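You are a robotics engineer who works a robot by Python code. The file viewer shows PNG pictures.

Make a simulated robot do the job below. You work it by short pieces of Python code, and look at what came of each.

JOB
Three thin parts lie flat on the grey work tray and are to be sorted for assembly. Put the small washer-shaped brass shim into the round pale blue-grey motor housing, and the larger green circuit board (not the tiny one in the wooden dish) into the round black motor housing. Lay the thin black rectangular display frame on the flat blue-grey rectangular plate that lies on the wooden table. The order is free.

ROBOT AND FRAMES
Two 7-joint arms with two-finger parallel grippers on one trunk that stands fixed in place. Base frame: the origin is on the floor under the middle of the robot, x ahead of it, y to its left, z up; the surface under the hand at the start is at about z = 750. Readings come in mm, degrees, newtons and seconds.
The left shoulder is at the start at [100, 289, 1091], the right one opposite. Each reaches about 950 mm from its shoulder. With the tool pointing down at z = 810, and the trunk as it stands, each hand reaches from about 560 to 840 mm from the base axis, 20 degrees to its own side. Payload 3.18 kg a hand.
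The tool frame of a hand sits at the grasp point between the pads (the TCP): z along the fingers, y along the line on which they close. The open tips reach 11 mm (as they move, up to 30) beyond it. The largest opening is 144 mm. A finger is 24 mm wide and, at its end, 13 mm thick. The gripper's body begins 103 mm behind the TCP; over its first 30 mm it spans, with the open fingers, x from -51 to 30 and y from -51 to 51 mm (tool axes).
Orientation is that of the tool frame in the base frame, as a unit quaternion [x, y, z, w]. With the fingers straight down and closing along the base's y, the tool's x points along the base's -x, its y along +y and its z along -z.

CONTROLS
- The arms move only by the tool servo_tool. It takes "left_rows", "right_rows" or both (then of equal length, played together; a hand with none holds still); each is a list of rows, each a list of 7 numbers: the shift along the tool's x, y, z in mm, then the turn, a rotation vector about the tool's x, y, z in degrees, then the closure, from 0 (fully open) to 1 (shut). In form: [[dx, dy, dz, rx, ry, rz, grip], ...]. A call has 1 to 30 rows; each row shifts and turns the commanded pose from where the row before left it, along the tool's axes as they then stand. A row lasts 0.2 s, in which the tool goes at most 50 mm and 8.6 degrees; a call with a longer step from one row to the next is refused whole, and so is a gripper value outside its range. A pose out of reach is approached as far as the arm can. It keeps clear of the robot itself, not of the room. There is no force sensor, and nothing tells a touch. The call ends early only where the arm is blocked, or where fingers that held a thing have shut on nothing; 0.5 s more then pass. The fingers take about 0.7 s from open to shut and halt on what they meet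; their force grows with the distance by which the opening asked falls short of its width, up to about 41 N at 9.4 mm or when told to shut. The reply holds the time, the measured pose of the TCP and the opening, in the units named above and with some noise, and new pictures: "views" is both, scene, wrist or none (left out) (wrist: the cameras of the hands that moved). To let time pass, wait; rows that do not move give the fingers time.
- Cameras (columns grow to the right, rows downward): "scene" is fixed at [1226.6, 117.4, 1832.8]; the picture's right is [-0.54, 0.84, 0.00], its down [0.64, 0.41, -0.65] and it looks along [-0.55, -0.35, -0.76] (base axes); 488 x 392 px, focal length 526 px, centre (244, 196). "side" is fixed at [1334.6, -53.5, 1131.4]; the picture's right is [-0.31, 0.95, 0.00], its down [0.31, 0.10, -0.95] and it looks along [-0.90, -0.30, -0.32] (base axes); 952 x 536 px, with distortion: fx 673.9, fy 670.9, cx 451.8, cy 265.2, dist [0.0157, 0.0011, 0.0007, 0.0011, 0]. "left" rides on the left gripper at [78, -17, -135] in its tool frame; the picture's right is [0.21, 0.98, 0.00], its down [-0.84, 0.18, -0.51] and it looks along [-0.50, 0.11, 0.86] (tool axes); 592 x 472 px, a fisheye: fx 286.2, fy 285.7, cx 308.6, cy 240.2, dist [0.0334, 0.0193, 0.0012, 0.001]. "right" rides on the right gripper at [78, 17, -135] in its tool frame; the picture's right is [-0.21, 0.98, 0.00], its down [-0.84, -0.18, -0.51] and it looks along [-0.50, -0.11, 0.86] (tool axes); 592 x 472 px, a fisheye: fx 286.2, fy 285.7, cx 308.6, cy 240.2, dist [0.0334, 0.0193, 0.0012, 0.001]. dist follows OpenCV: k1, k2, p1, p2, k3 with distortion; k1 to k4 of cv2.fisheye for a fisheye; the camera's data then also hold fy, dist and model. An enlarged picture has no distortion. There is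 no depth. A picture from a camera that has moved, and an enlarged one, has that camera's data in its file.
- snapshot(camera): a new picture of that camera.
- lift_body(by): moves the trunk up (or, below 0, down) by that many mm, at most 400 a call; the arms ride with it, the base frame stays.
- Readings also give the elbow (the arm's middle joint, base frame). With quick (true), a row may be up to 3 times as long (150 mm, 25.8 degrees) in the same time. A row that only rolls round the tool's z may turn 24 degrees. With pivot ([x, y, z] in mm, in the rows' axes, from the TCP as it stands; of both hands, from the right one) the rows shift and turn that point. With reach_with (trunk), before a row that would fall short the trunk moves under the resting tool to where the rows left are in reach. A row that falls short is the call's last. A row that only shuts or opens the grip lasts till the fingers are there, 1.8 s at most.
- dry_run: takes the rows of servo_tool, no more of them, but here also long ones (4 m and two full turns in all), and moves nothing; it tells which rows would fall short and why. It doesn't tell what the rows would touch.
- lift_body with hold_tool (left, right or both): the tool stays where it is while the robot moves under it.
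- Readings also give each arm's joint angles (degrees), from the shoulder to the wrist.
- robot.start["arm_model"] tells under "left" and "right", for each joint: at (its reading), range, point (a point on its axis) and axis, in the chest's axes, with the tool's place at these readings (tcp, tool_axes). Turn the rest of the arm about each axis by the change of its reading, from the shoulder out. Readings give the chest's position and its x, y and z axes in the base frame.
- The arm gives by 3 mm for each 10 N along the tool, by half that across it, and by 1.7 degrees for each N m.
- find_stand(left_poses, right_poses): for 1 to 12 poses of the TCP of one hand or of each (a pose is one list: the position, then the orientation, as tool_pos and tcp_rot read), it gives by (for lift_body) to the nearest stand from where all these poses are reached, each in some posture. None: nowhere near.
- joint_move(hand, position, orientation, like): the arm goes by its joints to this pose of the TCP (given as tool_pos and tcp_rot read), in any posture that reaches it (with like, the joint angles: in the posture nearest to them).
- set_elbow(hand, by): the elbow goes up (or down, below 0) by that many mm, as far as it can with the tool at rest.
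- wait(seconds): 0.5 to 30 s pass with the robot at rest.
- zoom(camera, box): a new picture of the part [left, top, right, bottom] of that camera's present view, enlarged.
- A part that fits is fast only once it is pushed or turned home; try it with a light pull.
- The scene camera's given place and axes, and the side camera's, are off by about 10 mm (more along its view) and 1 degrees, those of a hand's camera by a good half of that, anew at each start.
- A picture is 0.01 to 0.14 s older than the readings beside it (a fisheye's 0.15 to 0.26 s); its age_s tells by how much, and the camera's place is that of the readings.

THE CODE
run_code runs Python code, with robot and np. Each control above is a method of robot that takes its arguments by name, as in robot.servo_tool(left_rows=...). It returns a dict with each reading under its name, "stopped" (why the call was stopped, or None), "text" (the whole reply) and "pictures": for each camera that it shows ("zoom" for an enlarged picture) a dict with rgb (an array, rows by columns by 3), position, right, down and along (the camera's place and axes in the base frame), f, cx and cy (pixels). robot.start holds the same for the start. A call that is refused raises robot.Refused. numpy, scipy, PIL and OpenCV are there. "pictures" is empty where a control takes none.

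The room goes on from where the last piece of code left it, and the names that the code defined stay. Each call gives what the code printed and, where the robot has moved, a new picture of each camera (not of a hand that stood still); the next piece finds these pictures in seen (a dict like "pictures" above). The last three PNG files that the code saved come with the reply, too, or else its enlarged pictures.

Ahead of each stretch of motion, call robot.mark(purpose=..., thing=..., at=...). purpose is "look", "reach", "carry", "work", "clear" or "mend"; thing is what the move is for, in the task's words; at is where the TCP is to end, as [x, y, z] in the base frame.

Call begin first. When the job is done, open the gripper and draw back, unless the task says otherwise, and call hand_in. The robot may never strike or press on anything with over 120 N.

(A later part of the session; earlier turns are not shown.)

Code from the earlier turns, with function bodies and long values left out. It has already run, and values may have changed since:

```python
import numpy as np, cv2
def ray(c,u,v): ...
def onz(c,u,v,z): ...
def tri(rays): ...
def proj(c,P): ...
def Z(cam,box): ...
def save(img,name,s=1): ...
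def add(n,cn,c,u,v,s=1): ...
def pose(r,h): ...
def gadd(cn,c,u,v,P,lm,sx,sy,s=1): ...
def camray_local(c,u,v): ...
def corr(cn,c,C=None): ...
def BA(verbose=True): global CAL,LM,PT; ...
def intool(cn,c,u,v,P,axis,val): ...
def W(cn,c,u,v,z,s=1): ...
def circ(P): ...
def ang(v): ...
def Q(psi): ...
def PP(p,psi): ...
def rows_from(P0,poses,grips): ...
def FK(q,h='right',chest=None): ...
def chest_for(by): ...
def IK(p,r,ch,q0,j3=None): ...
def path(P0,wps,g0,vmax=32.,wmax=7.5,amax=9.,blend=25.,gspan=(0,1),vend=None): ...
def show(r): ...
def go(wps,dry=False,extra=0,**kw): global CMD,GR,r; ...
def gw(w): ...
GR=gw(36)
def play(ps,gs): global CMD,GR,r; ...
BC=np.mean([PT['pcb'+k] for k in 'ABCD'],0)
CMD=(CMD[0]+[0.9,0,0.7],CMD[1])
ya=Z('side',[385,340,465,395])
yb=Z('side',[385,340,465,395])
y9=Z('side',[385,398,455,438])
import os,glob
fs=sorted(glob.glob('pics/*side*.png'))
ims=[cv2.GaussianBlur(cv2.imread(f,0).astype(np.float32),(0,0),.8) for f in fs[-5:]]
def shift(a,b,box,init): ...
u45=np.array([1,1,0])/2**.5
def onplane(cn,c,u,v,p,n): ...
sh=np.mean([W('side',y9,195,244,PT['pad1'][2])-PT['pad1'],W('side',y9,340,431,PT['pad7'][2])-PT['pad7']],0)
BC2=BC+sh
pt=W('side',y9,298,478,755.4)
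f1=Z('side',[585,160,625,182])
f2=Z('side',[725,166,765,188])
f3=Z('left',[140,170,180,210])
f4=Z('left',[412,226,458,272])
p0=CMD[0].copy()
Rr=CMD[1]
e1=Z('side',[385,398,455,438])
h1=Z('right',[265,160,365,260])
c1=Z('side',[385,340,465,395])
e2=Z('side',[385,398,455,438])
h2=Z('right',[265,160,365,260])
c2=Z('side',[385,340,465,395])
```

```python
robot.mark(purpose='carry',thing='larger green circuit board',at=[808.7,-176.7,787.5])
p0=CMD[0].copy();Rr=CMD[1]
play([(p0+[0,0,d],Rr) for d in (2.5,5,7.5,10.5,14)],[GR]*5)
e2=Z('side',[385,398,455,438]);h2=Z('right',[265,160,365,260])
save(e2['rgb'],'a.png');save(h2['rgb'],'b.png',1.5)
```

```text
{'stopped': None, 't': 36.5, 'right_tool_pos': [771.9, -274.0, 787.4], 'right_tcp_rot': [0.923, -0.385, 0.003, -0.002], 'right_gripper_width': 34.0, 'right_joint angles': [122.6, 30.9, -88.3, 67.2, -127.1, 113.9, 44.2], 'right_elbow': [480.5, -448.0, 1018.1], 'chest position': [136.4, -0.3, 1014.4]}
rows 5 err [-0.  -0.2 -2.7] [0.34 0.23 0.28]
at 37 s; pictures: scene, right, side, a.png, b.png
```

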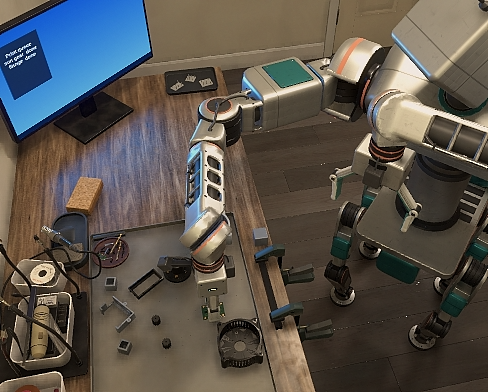

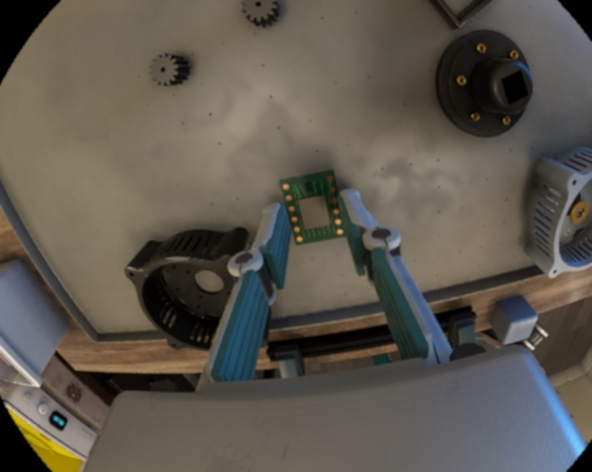

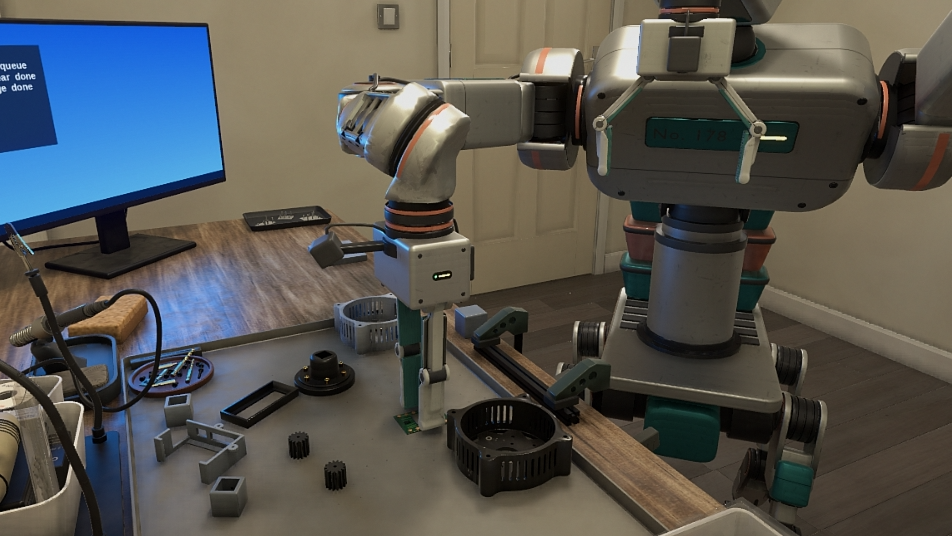

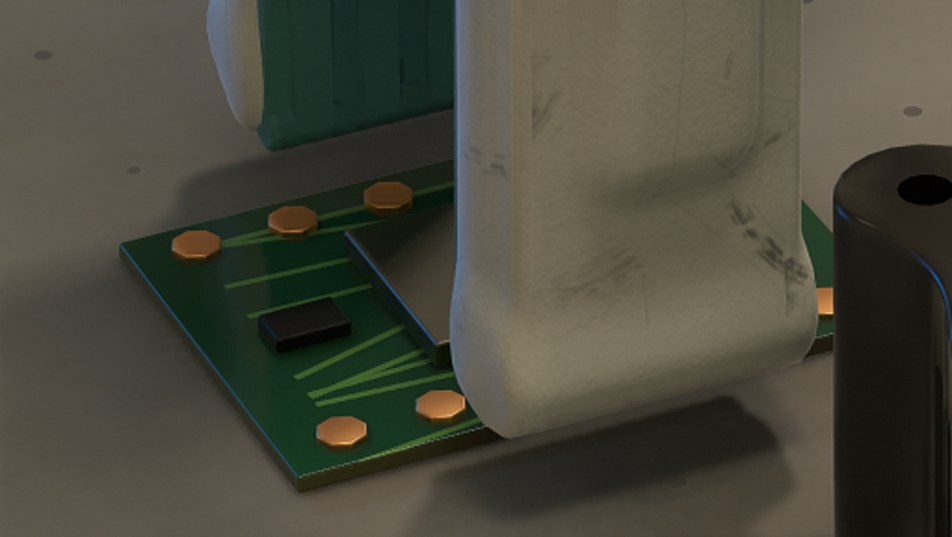

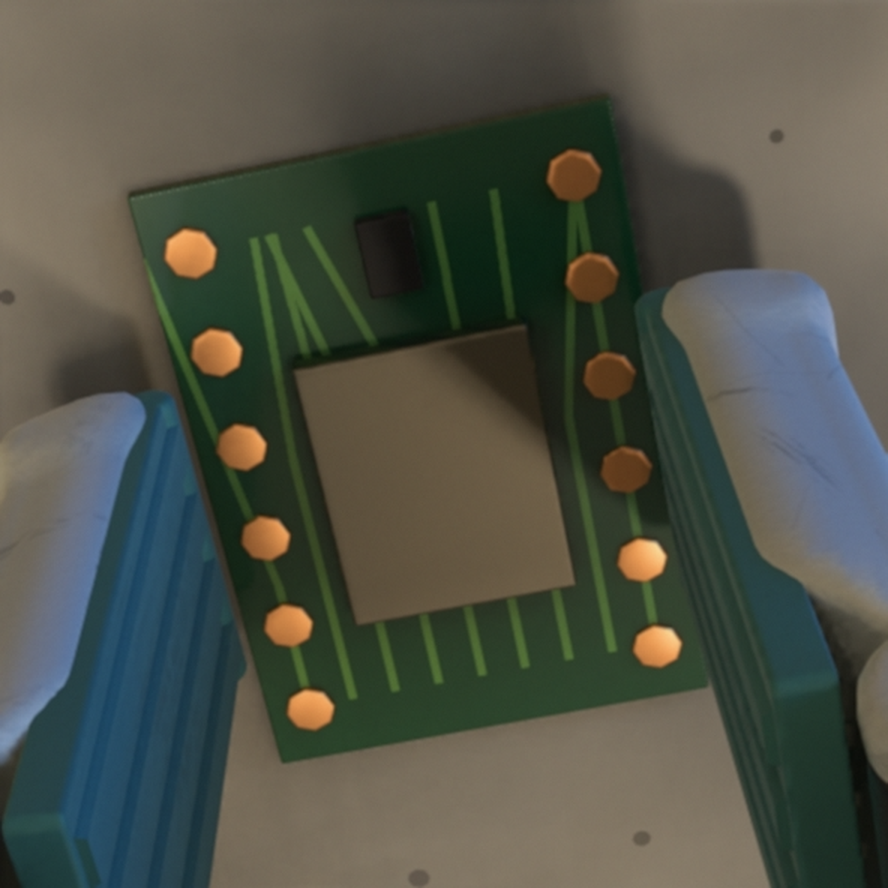

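```python
import json
zf_=sorted(glob.glob('pics/*zoom*'));print(zf_[-45:])
def G(f): return cv2.GaussianBlur(cv2.imread(f,0).astype(np.float32),(0,0),1.2)
ref=cv2.GaussianBlur(cv2.cvtColor(e2['rgb'],cv2.COLOR_RGB2GRAY).astype(np.float32),(0,0),1.2)
refh=cv2.GaussianBlur(cv2.cvtColor(h2['rgb'],cv2.COLOR_RGB2GRAY).astype(np.float32),(0,0),1.2)
def tm(a,b,box):
    x0,y0,x1,y1=box;m=cv2.matchTemplate(b,a[y0:y1,x0:x1],cv2.TM_CCOEFF_NORMED);_,s,_,(x,y)=cv2.minMaxLoc(m)
    try:
        dx=.5*(m[y,x-1]-m[y,x+1])/(m[y,x-1]-2*m[y,x]+m[y,x+1]);dy=.5*(m[y-1,x]-m[y+1,x])/(m[y-1,x]-2*m[y,x]+m[y+1,x])
    except IndexError: dx=dy=0
    return np.array([x+dx-x0,y+dy-y0,s]).round(2)
for f in zf_:
    if not f.endswith('png') or int(f[5:8])<185: continue
    g=G(f)
    if g.shape==ref.shape:
        s=tm(ref,g,(830,135,945,230))
        if s[2]>.97 and abs(s[0])<3: print(f,'side near',tm(ref,g,(720,190,825,300)),'far',tm(ref,g,(200,5,275,120)),'board',tm(ref,g,(160,225,240,270)))
    elif g.shape==refh.shape:
        s=tm(refh,g,(190,130,370,430))
        if s[2]>.8: print(f,'hand chip',s,'L',tm(refh,g,(70,255,112,330)),'R',tm(refh,g,(432,175,520,240)))
pp=np.array([785,-262,760.]);c=corr('side',e2)
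print([ (proj(c,pp+d)-proj(c,pp)).round(2) for d in (u45,np.array([1,-1,0])/2**.5,np.array([0,0,1]))])
```

```text
['pics/199_zoom.png', 'pics/200_zoom.json', 'pics/200_zoom.png', 'pics/203_zoom.json', 'pics/203_zoom.png', 'pics/204_zoom.json', 'pics/204_zoom.png', 'pics/205_zoom.json', 'pics/205_zoom.png', 'pics/207_zoom.json', 'pics/207_zoom.png', 'pics/209_zoom.json', 'pics/209_zoom.png', 'pics/210_zoom.json', 'pics/210_zoom.png', 'pics/211_zoom.json', 'pics/211_zoom.png', 'pics/213_zoom.json', 'pics/213_zoom.png', 'pics/214_zoom.json', 'pics/214_zoom.png', 'pics/215_zoom.json', 'pics/215_zoom.png', 'pics/216_zoom.json', 'pics/216_zoom.png', 'pics/217_zoom.json', 'pics/217_zoom.png', 'pics/218_zoom.json', 'pics/218_zoom.png', 'pics/220_zoom.json', 'pics/220_zoom.png', 'pics/221_zoom.json', 'pics/221_zoom.png', 'pics/222_zoom.json', 'pics/222_zoom.png', 'pics/224_zoom.json', 'pics/224_zoom.png', 'pics/225_zoom.json', 'pics/225_zoom.png', 'pics/226_zoom.json', 'pics/226_zoom.png', 'pics/229_zoom.json', 'pics/229_zoom.png', 'pics/230_zoom.json', 'pics/230_zoom.png']
pics/194_zoom.png side near [ 30.57 102.97   0.54] far [-27.19  11.98   0.96] board [-9.39 -8.12  0.99]
pics/198_zoom.png hand chip [-3.8  19.76  0.96] L [20.4  -2.13  0.98] R [-21.49   5.56   0.97]
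pics/199_zoom.png side near [-7.14 37.07  0.6 ] far [18.63 56.18  0.98] board [0.78 2.59 0.98]
pics/203_zoom.png side near [-206.08  121.35    0.52] far [-14.18  26.74   0.96] board [0.9  1.9  0.99]
pics/204_zoom.png hand chip [-4.91 24.9   0.9 ] L [-29.63   5.29   0.99] R [29.94 -5.7   0.98]
pics/205_zoom.png side near [-206.24  121.16    0.52] far [-14.19  26.95   0.96] board [0.9  1.9  0.99]
pics/210_zoom.png hand chip [-2.72 22.82  0.97] L [0.82 0.18 0.98] R [-1.07  1.    0.98]
pics/211_zoom.png side near [-1.01  2.12  0.55] far [ 1.97 41.28  0.97] board [-1.11 -0.23  1.  ]
pics/220_zoom.png side near [-221.97  102.73    0.55] far [ 1.82 43.79  0.96] board [-0.49  0.55  0.99]
pics/221_zoom.png hand chip [-0.84 23.49  0.95] L [-1.33  0.53  0.97] R [2.8  0.5  0.98]
pics/224_zoom.png side near [-222.61   98.04    0.53] far [ 3.05 43.58  0.95] board [-0.2   0.73  0.99]
pics/225_zoom.png hand chip [-1.01 23.96  0.97] L [0.59 0.04 0.98] R [0.63 0.67 0.98]
pics/229_zoom.png side near [ 0.01 -0.    1.  ] far [ 0.02 -0.01  1.  ] board [0. 0. 1.]
pics/230_zoom.png hand chip [ 0. -0.  1.] L [-0.01 -0.01  1.  ] R [ 0.01 -0.01  1.  ]
[array([[5.59, 6.59]]), array([[-12.21,   3.3 ]]), array([[ -0.18, -11.66]])]
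at 37 s; pictures: none, as the robot has not moved
```

```python
ex=np.array([1,-1,0])/2**.5;ez=np.array([0,0,1.])
pf=BC2-22*u45+10*ex;pf[2]=759
J=np.vstack([np.stack([(proj(c,pf+d)-proj(c,pf))[0] for d in (u45,ex,ez)],1) for c in (corr('side',e2),corr('right',h2))]);print(J.round(2))
for nm,fs_,fh in [('B',199,198),('C',205,204),('D',211,210),('E1',220,221),('E2',224,225)]:
    g=G(f'pics/{fs_}_zoom.png');h=G(f'pics/{fh}_zoom.png')
    s=tm(ref,g,(200,5,275,120))[:2]-tm(ref,g,(160,225,240,270))[:2]
    hh=tm(refh,h,(432,175,520,240))[:2]-tm(refh,h,(315,90,405,160))[:2]
    x,res,_,_=np.linalg.lstsq(J,np.r_[s,hh],rcond=None);print(nm,hh,x.round(2),res.round(2))
pc=W('side',e2,437,362,755.4);print(pc,onplane('side',e2,437,343,pc,u45))
print([W('right',h2,*uv,757.2,1.5).round(1) for uv in [(296,369),(526,326),(574,584),(358,624)]])
```

```text
[[  4.96 -11.88  -0.32]
 [  6.05   3.03 -11.25]
 [ -9.09  -1.32   1.08]
 [  1.84  -8.52   3.32]]
B [-21.78  -8.17] [ 1.98 -0.43 -3.89] [10.11]
C [ 31.11 -26.09] [-3.98 -0.04 -4.5 ] [26.67]
D [ -2.01 -16.83] [-0.27 -0.06 -3.96] [21.13]
E1 [ -0.56 -17.99] [-0.46 -0.07 -4.21] [21.27]
E2 [ -2.56 -17.99] [-0.23 -0.03 -4.06] [28.17]
[ 784.31952856 -275.63527598  755.4       ] [ 784.29497716 -275.61072458  757.03571423]
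[array([ 786.4, -274.3,  757.2]), array([ 773.9, -286.4,  757.2]), array([ 758.5, -270.7,  757.2]), array([ 770.9, -258.5,  757.2])]
at 37 s; pictures: none, as the robot has not moved
```

```python
mask=np.zeros(refh.shape,np.uint8);cv2.fillPoly(mask,[(np.array([(140,205),(600,108),(612,235),(555,245),(628,690),(345,748),(232,310),(165,310)])/1.5).astype(np.int32)],255)
ch=corr('right',h2);cs_=corr('side',e2)
fh0=np.array([652,303])/1.5;fs0=np.array([275,130.])
print(tri([ray(ch,*fh0),ray(cs_,*fs0)]))
p00=tri([ray(ch,*fh0),ray(cs_,*fs0)])[0]
for nm,fs_,fh in [('B',199,198),('C',205,204),('D',211,210),('E1',220,221),('E2',224,225)]:
    g=G(f'pics/{fs_}_zoom.png');h=G(f'pics/{fh}_zoom.png')
    s=tm(ref,g,(200,5,275,120))[:2]-tm(ref,g,(160,225,240,270))[:2]
    Hm=np.array([[1,0,2],[0,1,-22],[0,0,1]],np.float32)
    cc,Hm=cv2.findTransformECC(h,refh,Hm,cv2.MOTION_HOMOGRAPHY,(3,200,1e-7),mask,1)
    q=Hm@np.r_[fh0+tm(refh,h,(432,175,520,240))[:2],1];q=q[:2]/q[2]
    pb=onz(ch,*q,755.4);o=ch['position']-[0,0,4.5];d=(pb-o)/np.linalg.norm(pb-o)
    p,e=tri([(o,d),ray(cs_,*(fs0+s))]);d=p-p00
    print(nm,round(cc,3),np.round([d@u45,d@ex,d[2]],2),np.round(e,2))
```

```text
(array([ 768.99987587, -294.68358931,  763.10205636]), [0.20924164547752724, 0.2092416454775641])
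B 0.972 [ 2.22 -0.05 -3.77] [0.22 0.22]
C 0.944 [-3.63  0.25 -4.31] [0.18 0.18]
D 0.995 [ 0.01  0.26 -3.81] [0.21 0.21]
E1 0.984 [-0.17  0.24 -4.06] [0.2 0.2]
E2 0.995 [ 0.07  0.33 -3.91] [0.27 0.27]
at 37 s; pictures: none, as the robot has not moved
```

```python
def gray(z): return cv2.GaussianBlur(cv2.cvtColor(z['rgb'],cv2.COLOR_RGB2GRAY).astype(np.float32),(0,0),1.2)
def state(nm):
    e=Z('side',[385,398,455,438]);h=Z('right',[265,160,365,260]);g=gray(e);hh=gray(h)
    L=tm(refh,hh,(70,255,112,330));Rt=tm(refh,hh,(432,175,520,240))
    print(nm,'gap',round(34.2+(Rt[0]-L[0])/8.76,2),'L',L,'R',Rt,'chip',tm(refh,hh,(190,130,370,430)),'far',tm(ref,g,(200,5,275,120)),'board',tm(ref,g,(160,225,240,270)))
    return e,h
robot.mark(purpose='mend',thing='larger green circuit board',at=[772,-274.3,782.5])
p0=CMD[0].copy();Rr=CMD[1]
play([(np.r_[p0[:2],z],Rr) for z in (789,786.5,782.5,778.5)],[gw(39)]*4)
s1=state('down')
play([CMD],[gw(34.9)])
s2=state('closed')
save(np.vstack([s1[0]['rgb'],s2[0]['rgb']]),'a.png');save(np.hstack([s1[1]['rgb'],s2[1]['rgb']]),'b.png',1.5)
```

```text
{'stopped': None, 't': 37.7, 'right_tool_pos': [772.6, -274.8, 783.2], 'right_tcp_rot': [0.922, -0.387, 0.002, 0.001], 'right_gripper_width': 39.1, 'right_joint angles': [121.9, 30.4, -88.5, 66.3, -127.2, 113.5, 44.0], 'right_elbow': [483.3, -446.7, 1016.2], 'chest position': [135.1, -0.5, 1014.4]}
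rows 4 err [ 0.7 -1.   4.7] [-0.02  0.26  0.54]
down gap 39.34 L [-22.31   3.67   0.99] R [22.71 -4.16  0.98] chip [ 0.1  26.4   0.93] far [-11.67  30.22   0.95] board [-0.09  0.03  1.  ]
{'stopped': None, 't': 38.3, 'right_tool_pos': [772.1, -275.1, 783.2], 'right_tcp_rot': [0.922, -0.387, 0.002, 0.0], 'right_gripper_width': 35.2, 'right_joint angles': [122.0, 30.6, -88.4, 66.6, -127.1, 113.5, 44.1], 'right_elbow': [480.3, -448.0, 1016.1], 'chest position': [135.4, -0.4, 1014.0]}
rows 1 err [ 0.2 -1.3  4.7] [0.09 0.21 0.54]
closed gap 35.3 L [-4.87  1.17  0.98] R [ 4.75 -0.24  0.98] chip [-2.76 25.8   0.96] far [-2.18 42.11  0.95] board [-0.69 -0.26  0.99]
at 38 s; pictures: scene, right, side, a.png, b.png
```

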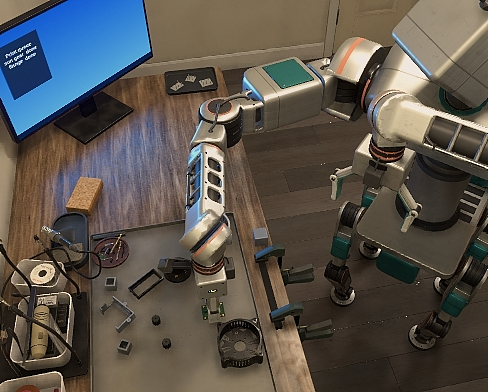

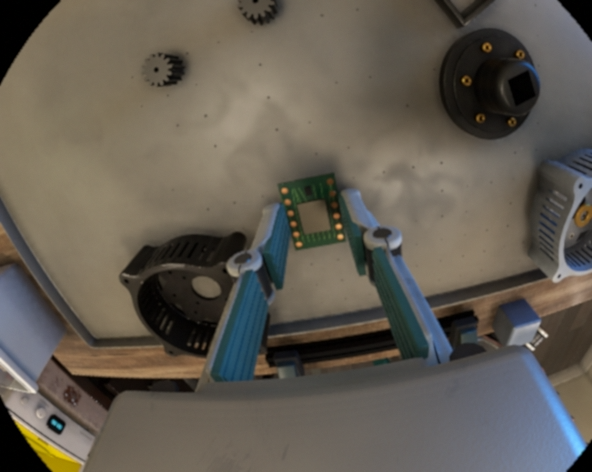

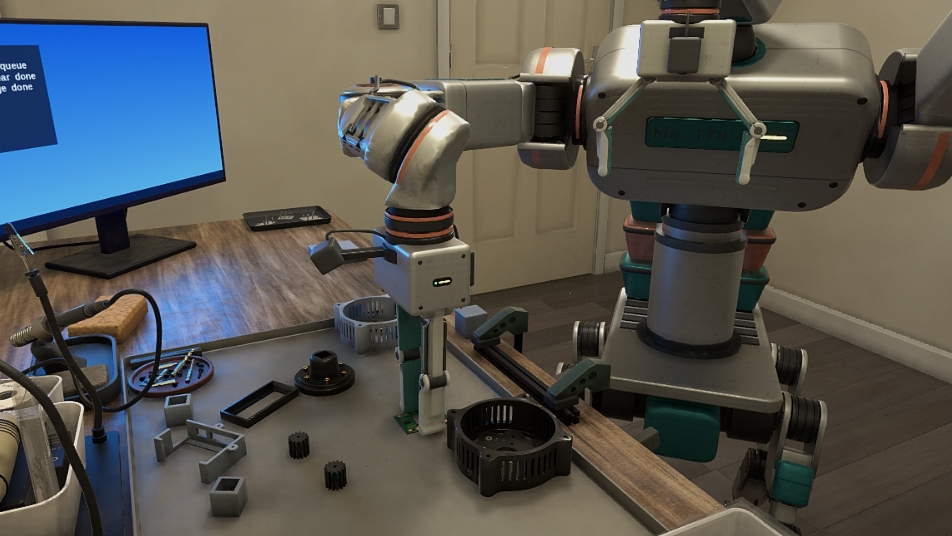

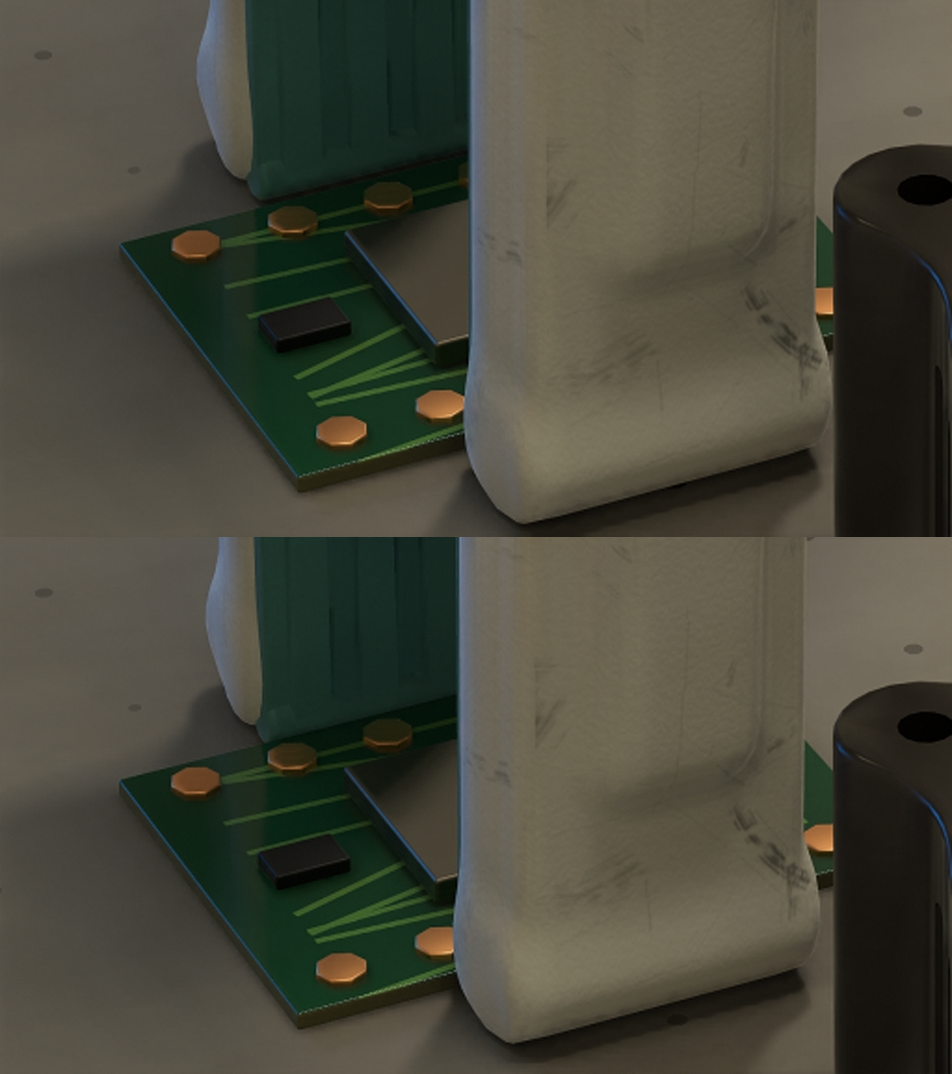

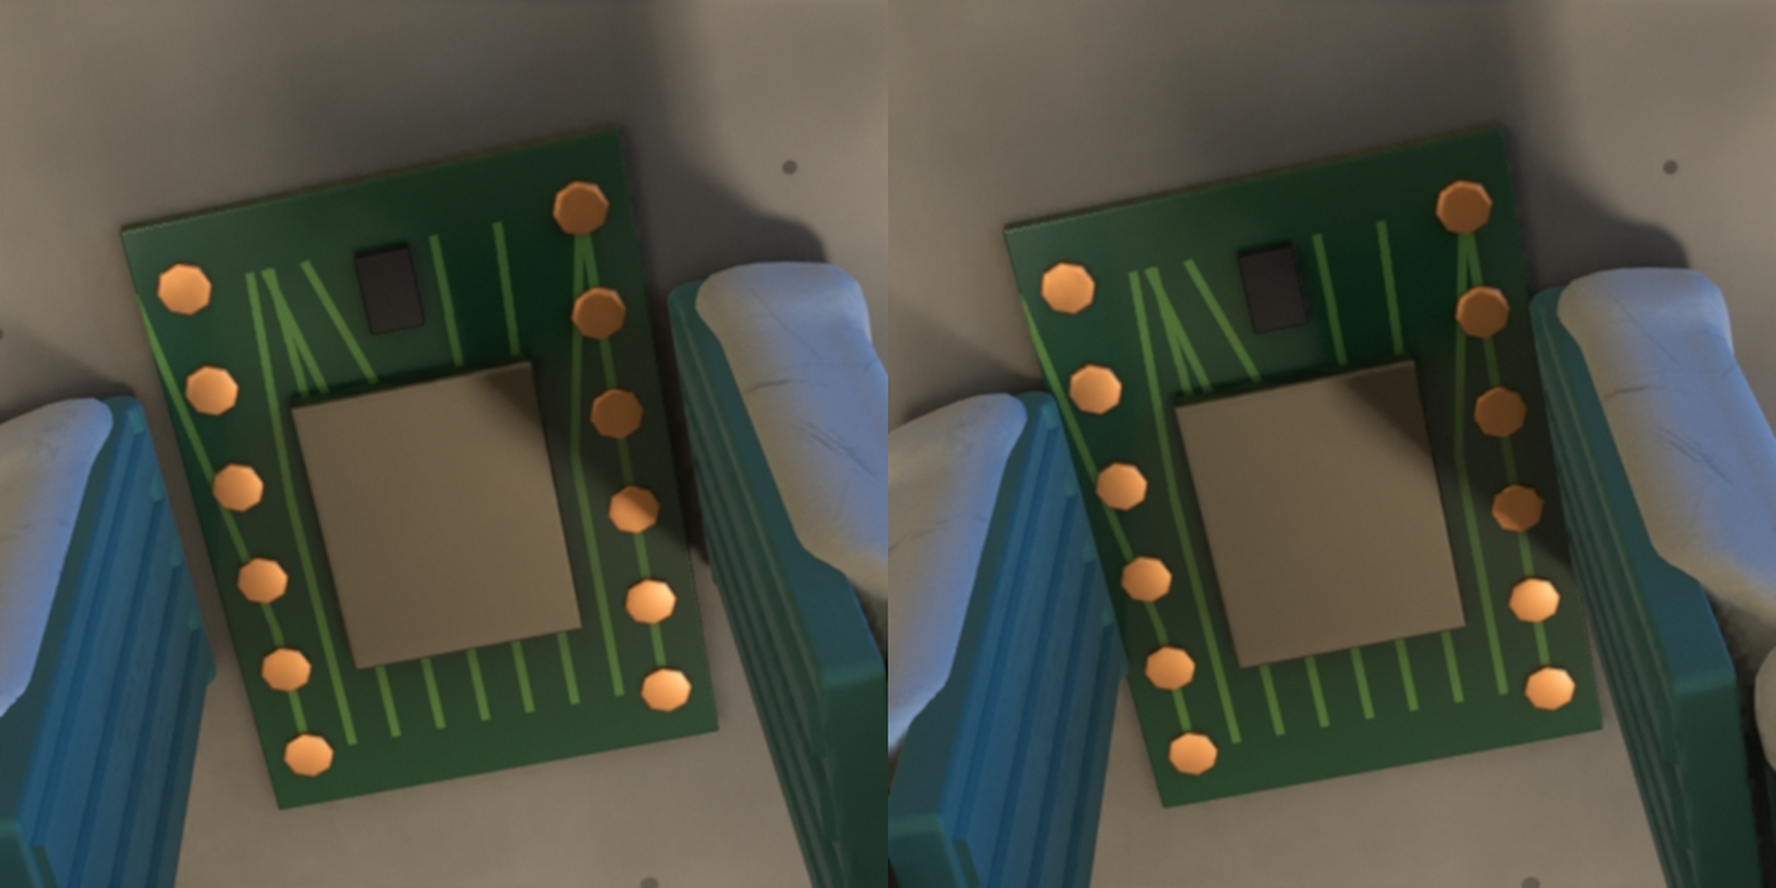

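```python
robot.mark(purpose='carry',thing='larger green circuit board',at=[808.7,-176.7,787.5])
p0=CMD[0].copy();Rr=CMD[1]
play([(np.r_[p0[:2],z],Rr) for z in (781,783.5,786.5,790)],[GR]*4)
s3=state('lifted')
save(s3[0]['rgb'],'a.png');save(s3[1]['rgb'],'b.png',1.5)
```

```text
{'stopped': None, 't': 39.8, 'right_tool_pos': [771.8, -274.6, 787.9], 'right_tcp_rot': [0.922, -0.387, 0.002, 0.001], 'right_gripper_width': 34.3, 'right_joint angles': [122.8, 30.6, -88.6, 66.9, -127.1, 114.1, 44.0], 'right_elbow': [483.6, -446.2, 1017.7], 'chest position': [135.5, -1.1, 1015.3]}
rows 4 err [-0.1 -0.8 -2.1] [-0.02  0.26  0.54]
lifted gap 34.35 L [-0.64  0.28  1.  ] R [0.64 0.07 1.  ] chip [-0.69  7.93  1.  ] far [-1.35  1.06  1.  ] board [-0.31 -0.61  0.99]
at 40 s; pictures: scene, right, side, a.png, b.png
```

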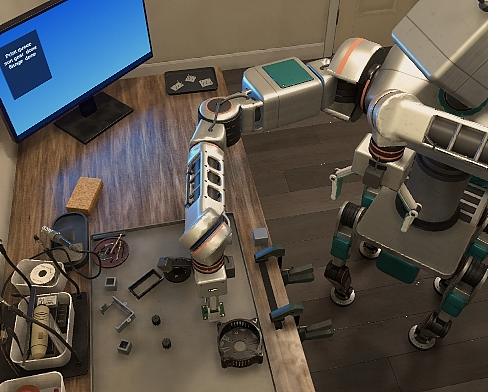

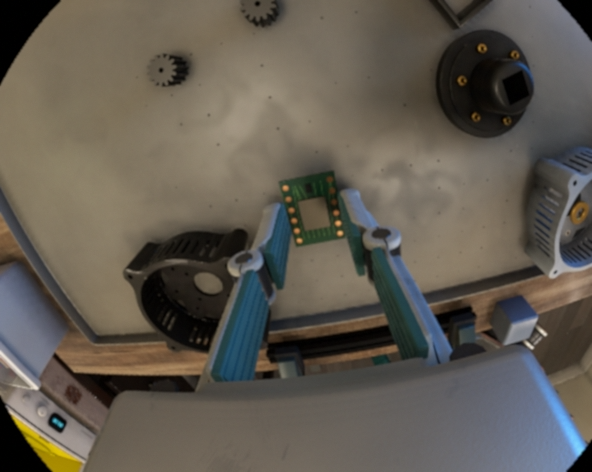

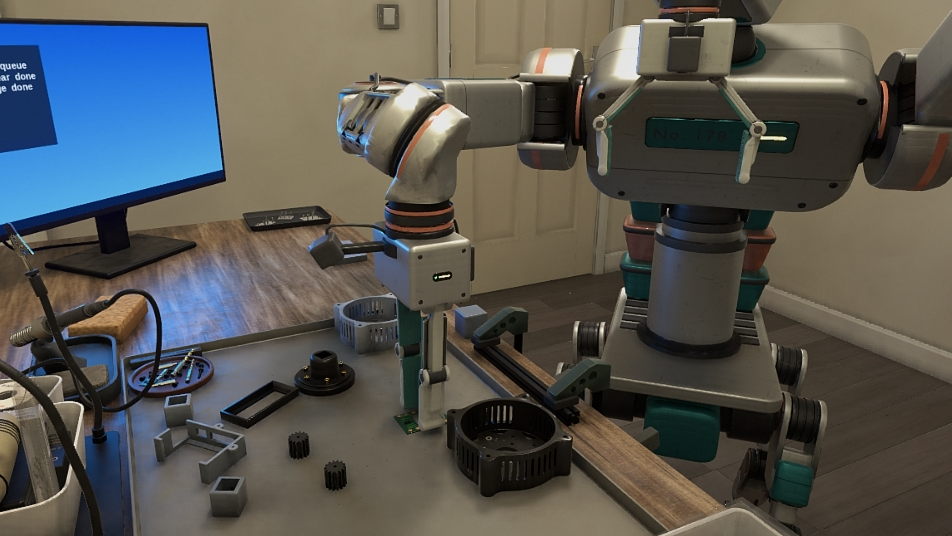

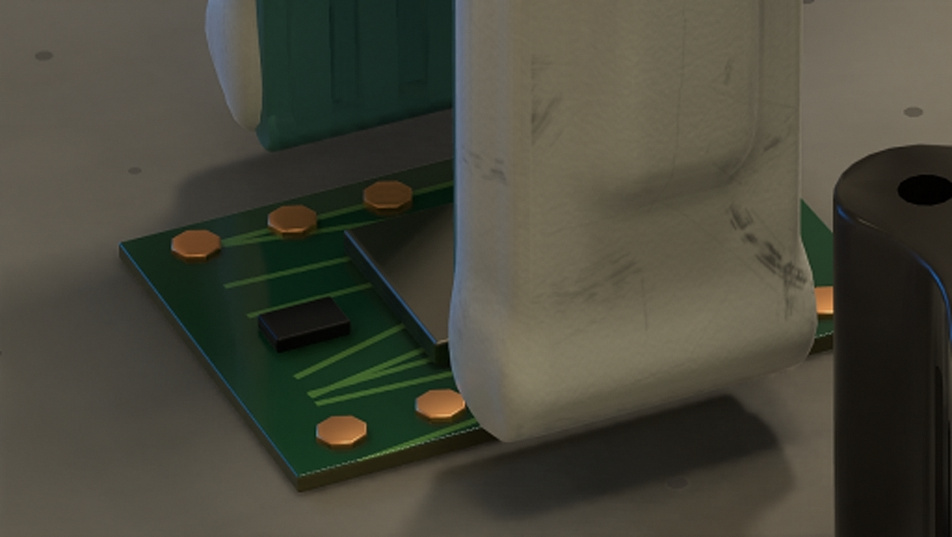

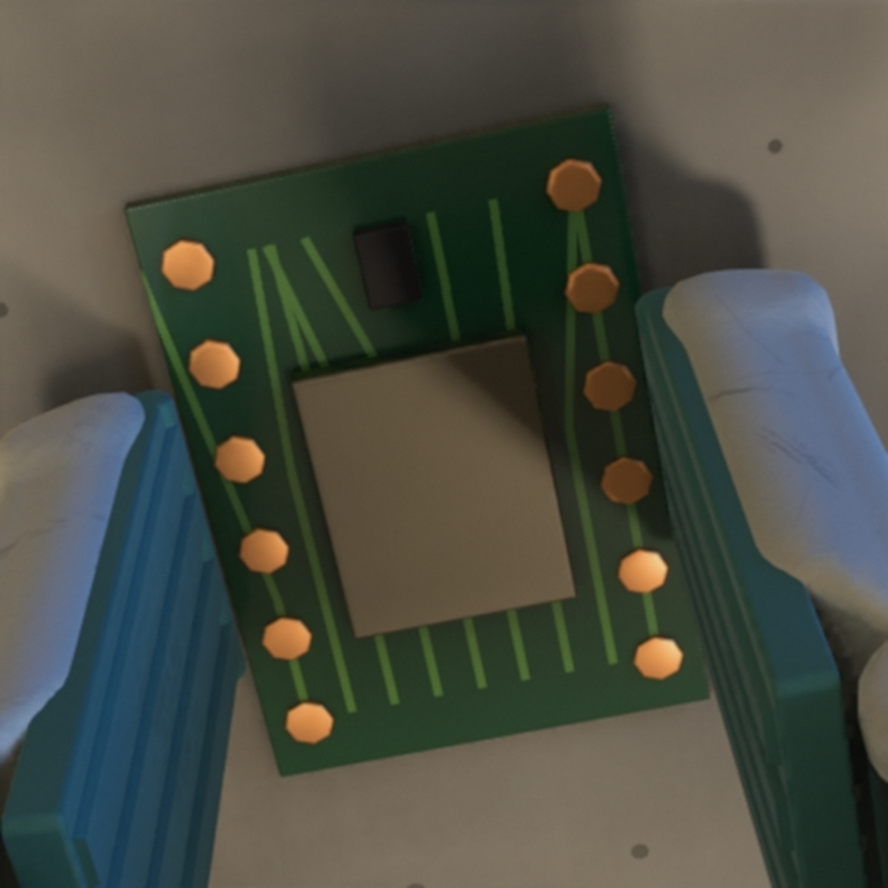

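```python
robot.mark(purpose='mend',thing='larger green circuit board',at=[771,-273.5,783])
p0=CMD[0]+CMD[1].apply([-1.0,0,0]);Rr=CMD[1]
play([(np.r_[p0[:2],z],Rr) for z in (789,786.5,783.5,780.8)],[gw(23)]*4)
e1=Z('side',[385,398,455,438]);h1=Z('right',[265,160,365,260])
play([CMD],[gw(15)])
e3=Z('side',[385,398,455,438]);h3=Z('right',[265,160,365,260])
save(np.vstack([e1['rgb'],e3['rgb']]),'a.png');save(np.hstack([h1['rgb'],h3['rgb']]),'b.png',1.5)
```

```text
{'stopped': None, 't': 41.1, 'right_tool_pos': [771.1, -274.4, 783.3], 'right_tcp_rot': [0.922, -0.386, 0.004, 0.0], 'right_gripper_width': 23.2, 'right_joint angles': [122.0, 30.8, -88.3, 67.3, -127.2, 113.4, 44.6], 'right_elbow': [481.3, -447.4, 1015.0], 'chest position': [135.3, -0.3, 1015.7]}
rows 4 err [-0.1 -1.3  2.5] [0.18 0.42 0.43]
{'stopped': None, 't': 41.6, 'right_tool_pos': [770.8, -274.4, 783.8], 'right_tcp_rot': [0.922, -0.386, 0.002, -0.004], 'right_gripper_width': 14.7, 'right_joint angles': [122.0, 30.9, -88.1, 67.1, -126.8, 113.4, 44.3], 'right_elbow': [482.1, -447.4, 1020.3], 'chest position': [135.2, -0.2, 1015.5]}
rows 1 err [-0.4 -1.3  3. ] [0.51 0.04 0.43]
at 42 s; pictures: scene, right, side, a.png, b.png
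```

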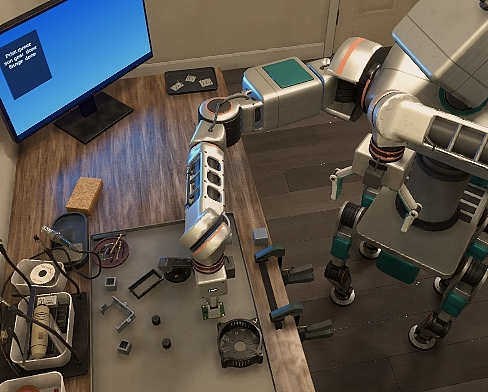

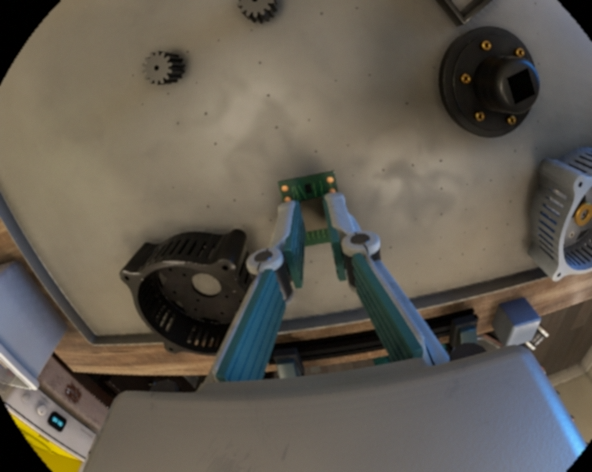

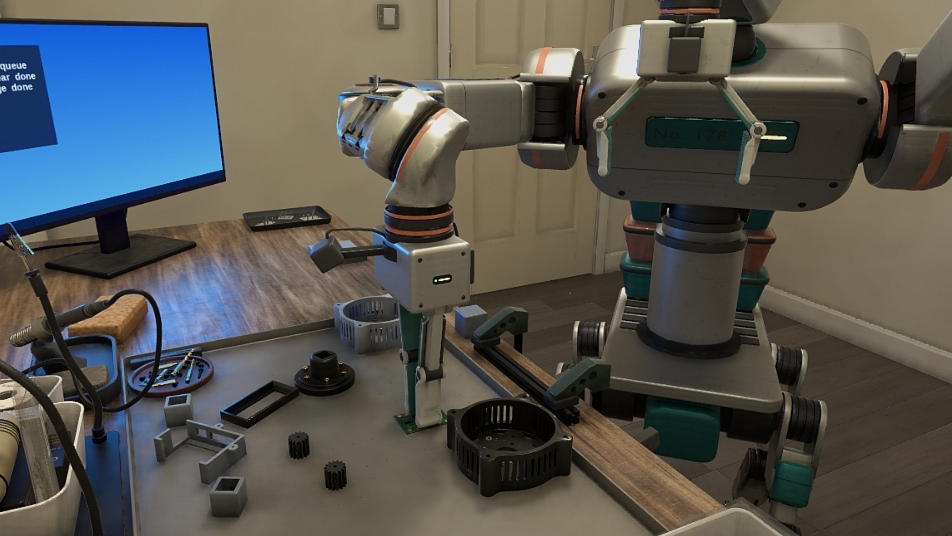

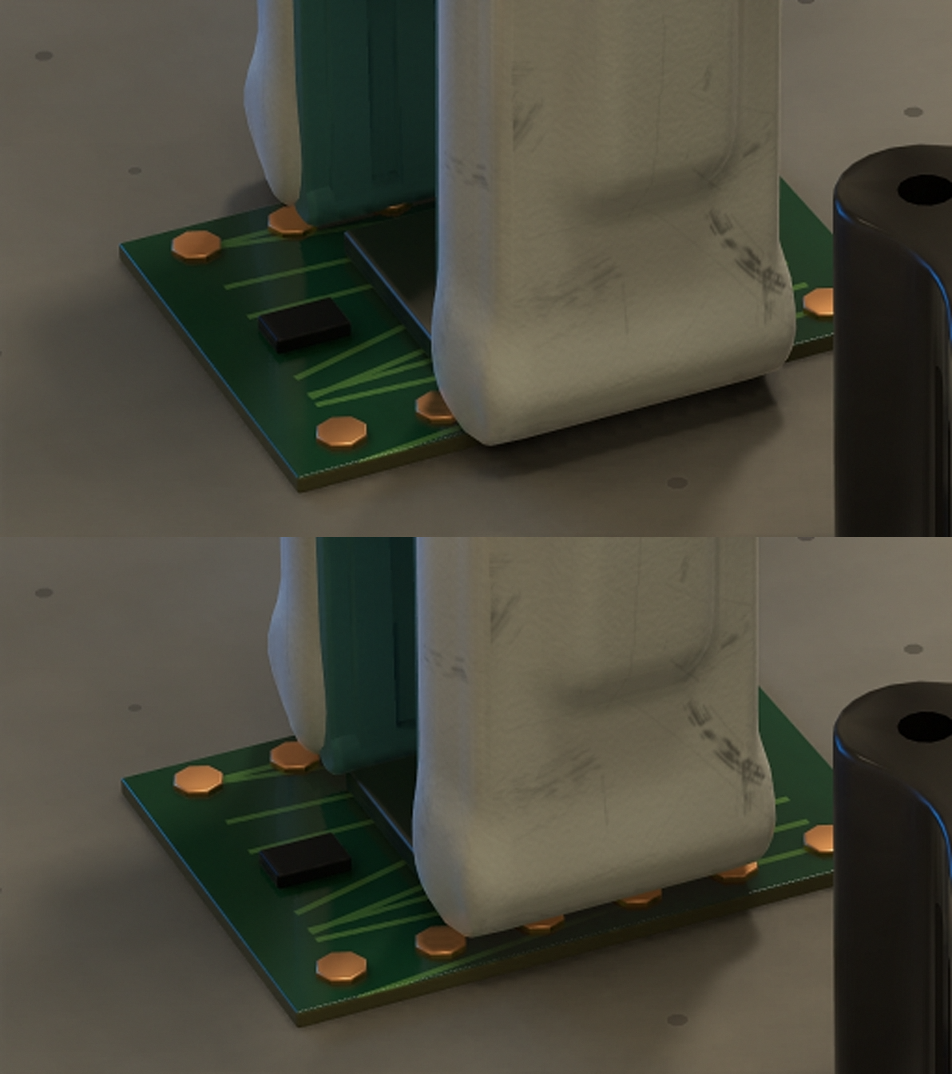

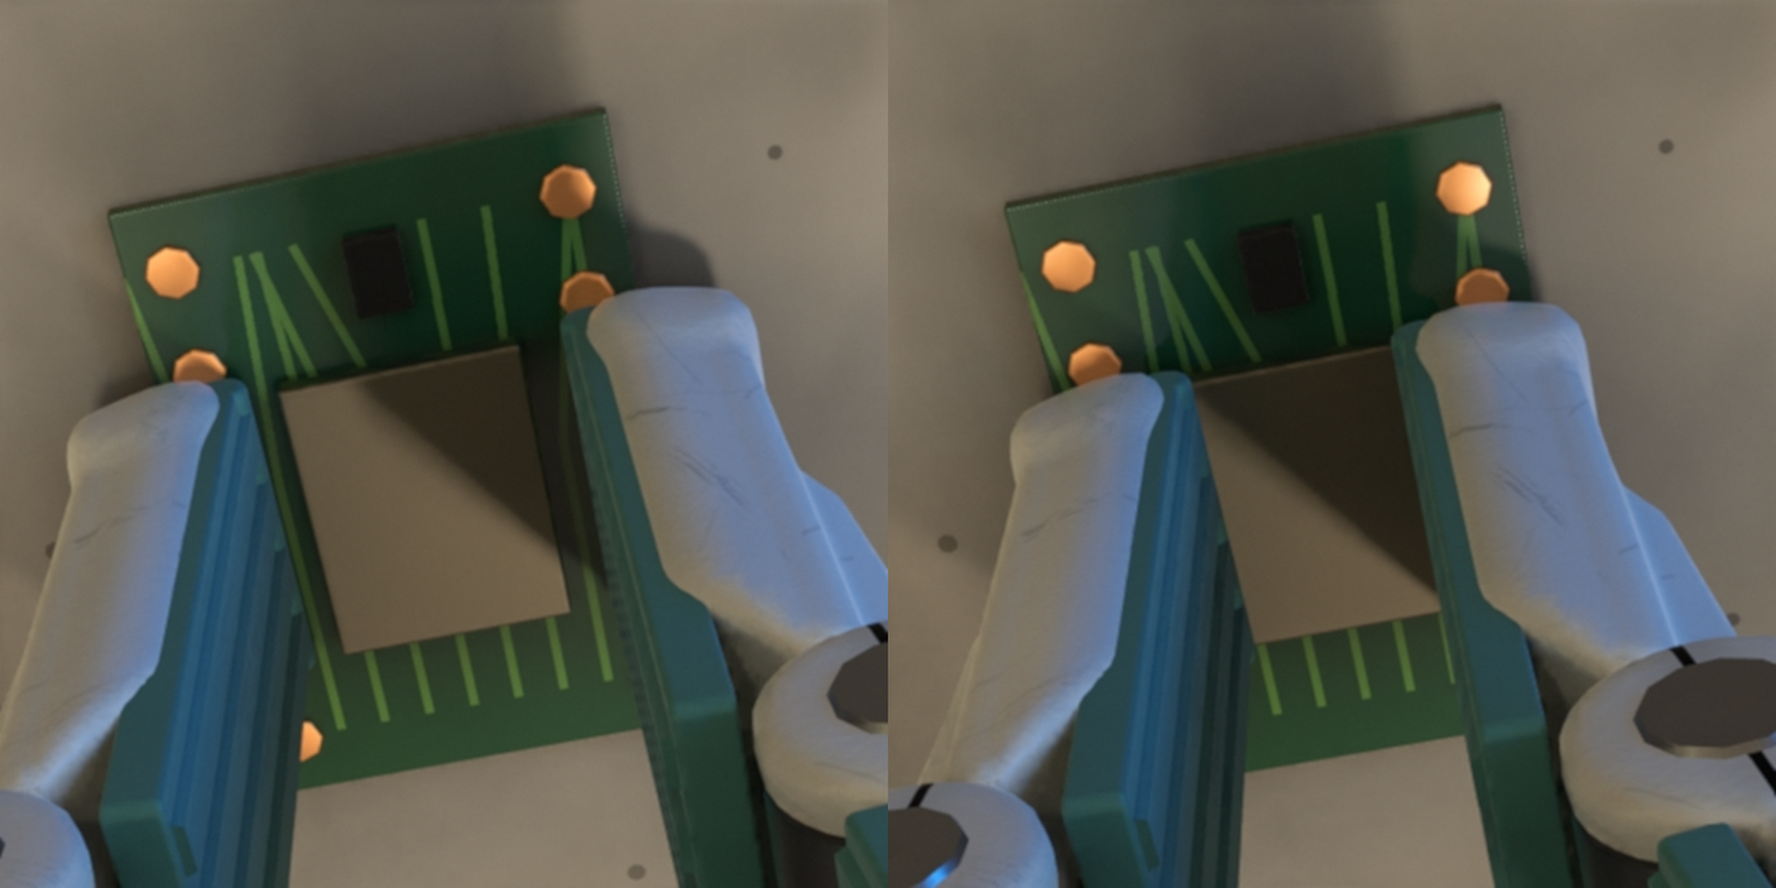

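```python
p0=CMD[0]+u45*0.4;Rr=CMD[1]
play([(np.r_[p0[:2],z],Rr) for z in (787,788.5,787.5,783.5,778.3)],[gw(15),gw(20.3),gw(20.3),gw(20.3),gw(20.3)])
e1=Z('side',[385,398,455,438]);h1=Z('right',[265,160,365,260])
play([CMD],[gw(16.3)])
e3=Z('side',[385,398,455,438]);h3=Z('right',[265,160,365,260])
save(np.vstack([e1['rgb'],e3['rgb']]),'a.png');save(np.hstack([h1['rgb'],h3['rgb']]),'b.png',1.5)
```

```text
{'stopped': None, 't': 43.2, 'right_tool_pos': [772.3, -274.7, 783.4], 'right_tcp_rot': [0.923, -0.386, 0.001, -0.002], 'right_gripper_width': 20.0, 'right_joint angles': [121.9, 30.7, -88.3, 66.8, -126.9, 113.3, 44.3], 'right_elbow': [485.4, -447.7, 1016.6], 'chest position': [135.0, -0.3, 1015.7]}
rows 5 err [ 0.8 -1.8  5.1] [0.26 0.02 0.39]
{'stopped': None, 't': 43.7, 'right_tool_pos': [772.1, -274.8, 783.5], 'right_tcp_rot': [0.922, -0.386, 0.002, -0.003], 'right_gripper_width': 16.8, 'right_joint angles': [122.0, 30.8, -88.2, 67.1, -127.0, 113.2, 44.5], 'right_elbow': [480.0, -448.5, 1016.0], 'chest position': [135.1, -0.2, 1015.5]}
rows 1 err [ 0.6 -1.9  5.2] [0.41 0.08 0.43]
at 44 s; pictures: scene, side, a.png, b.png
```

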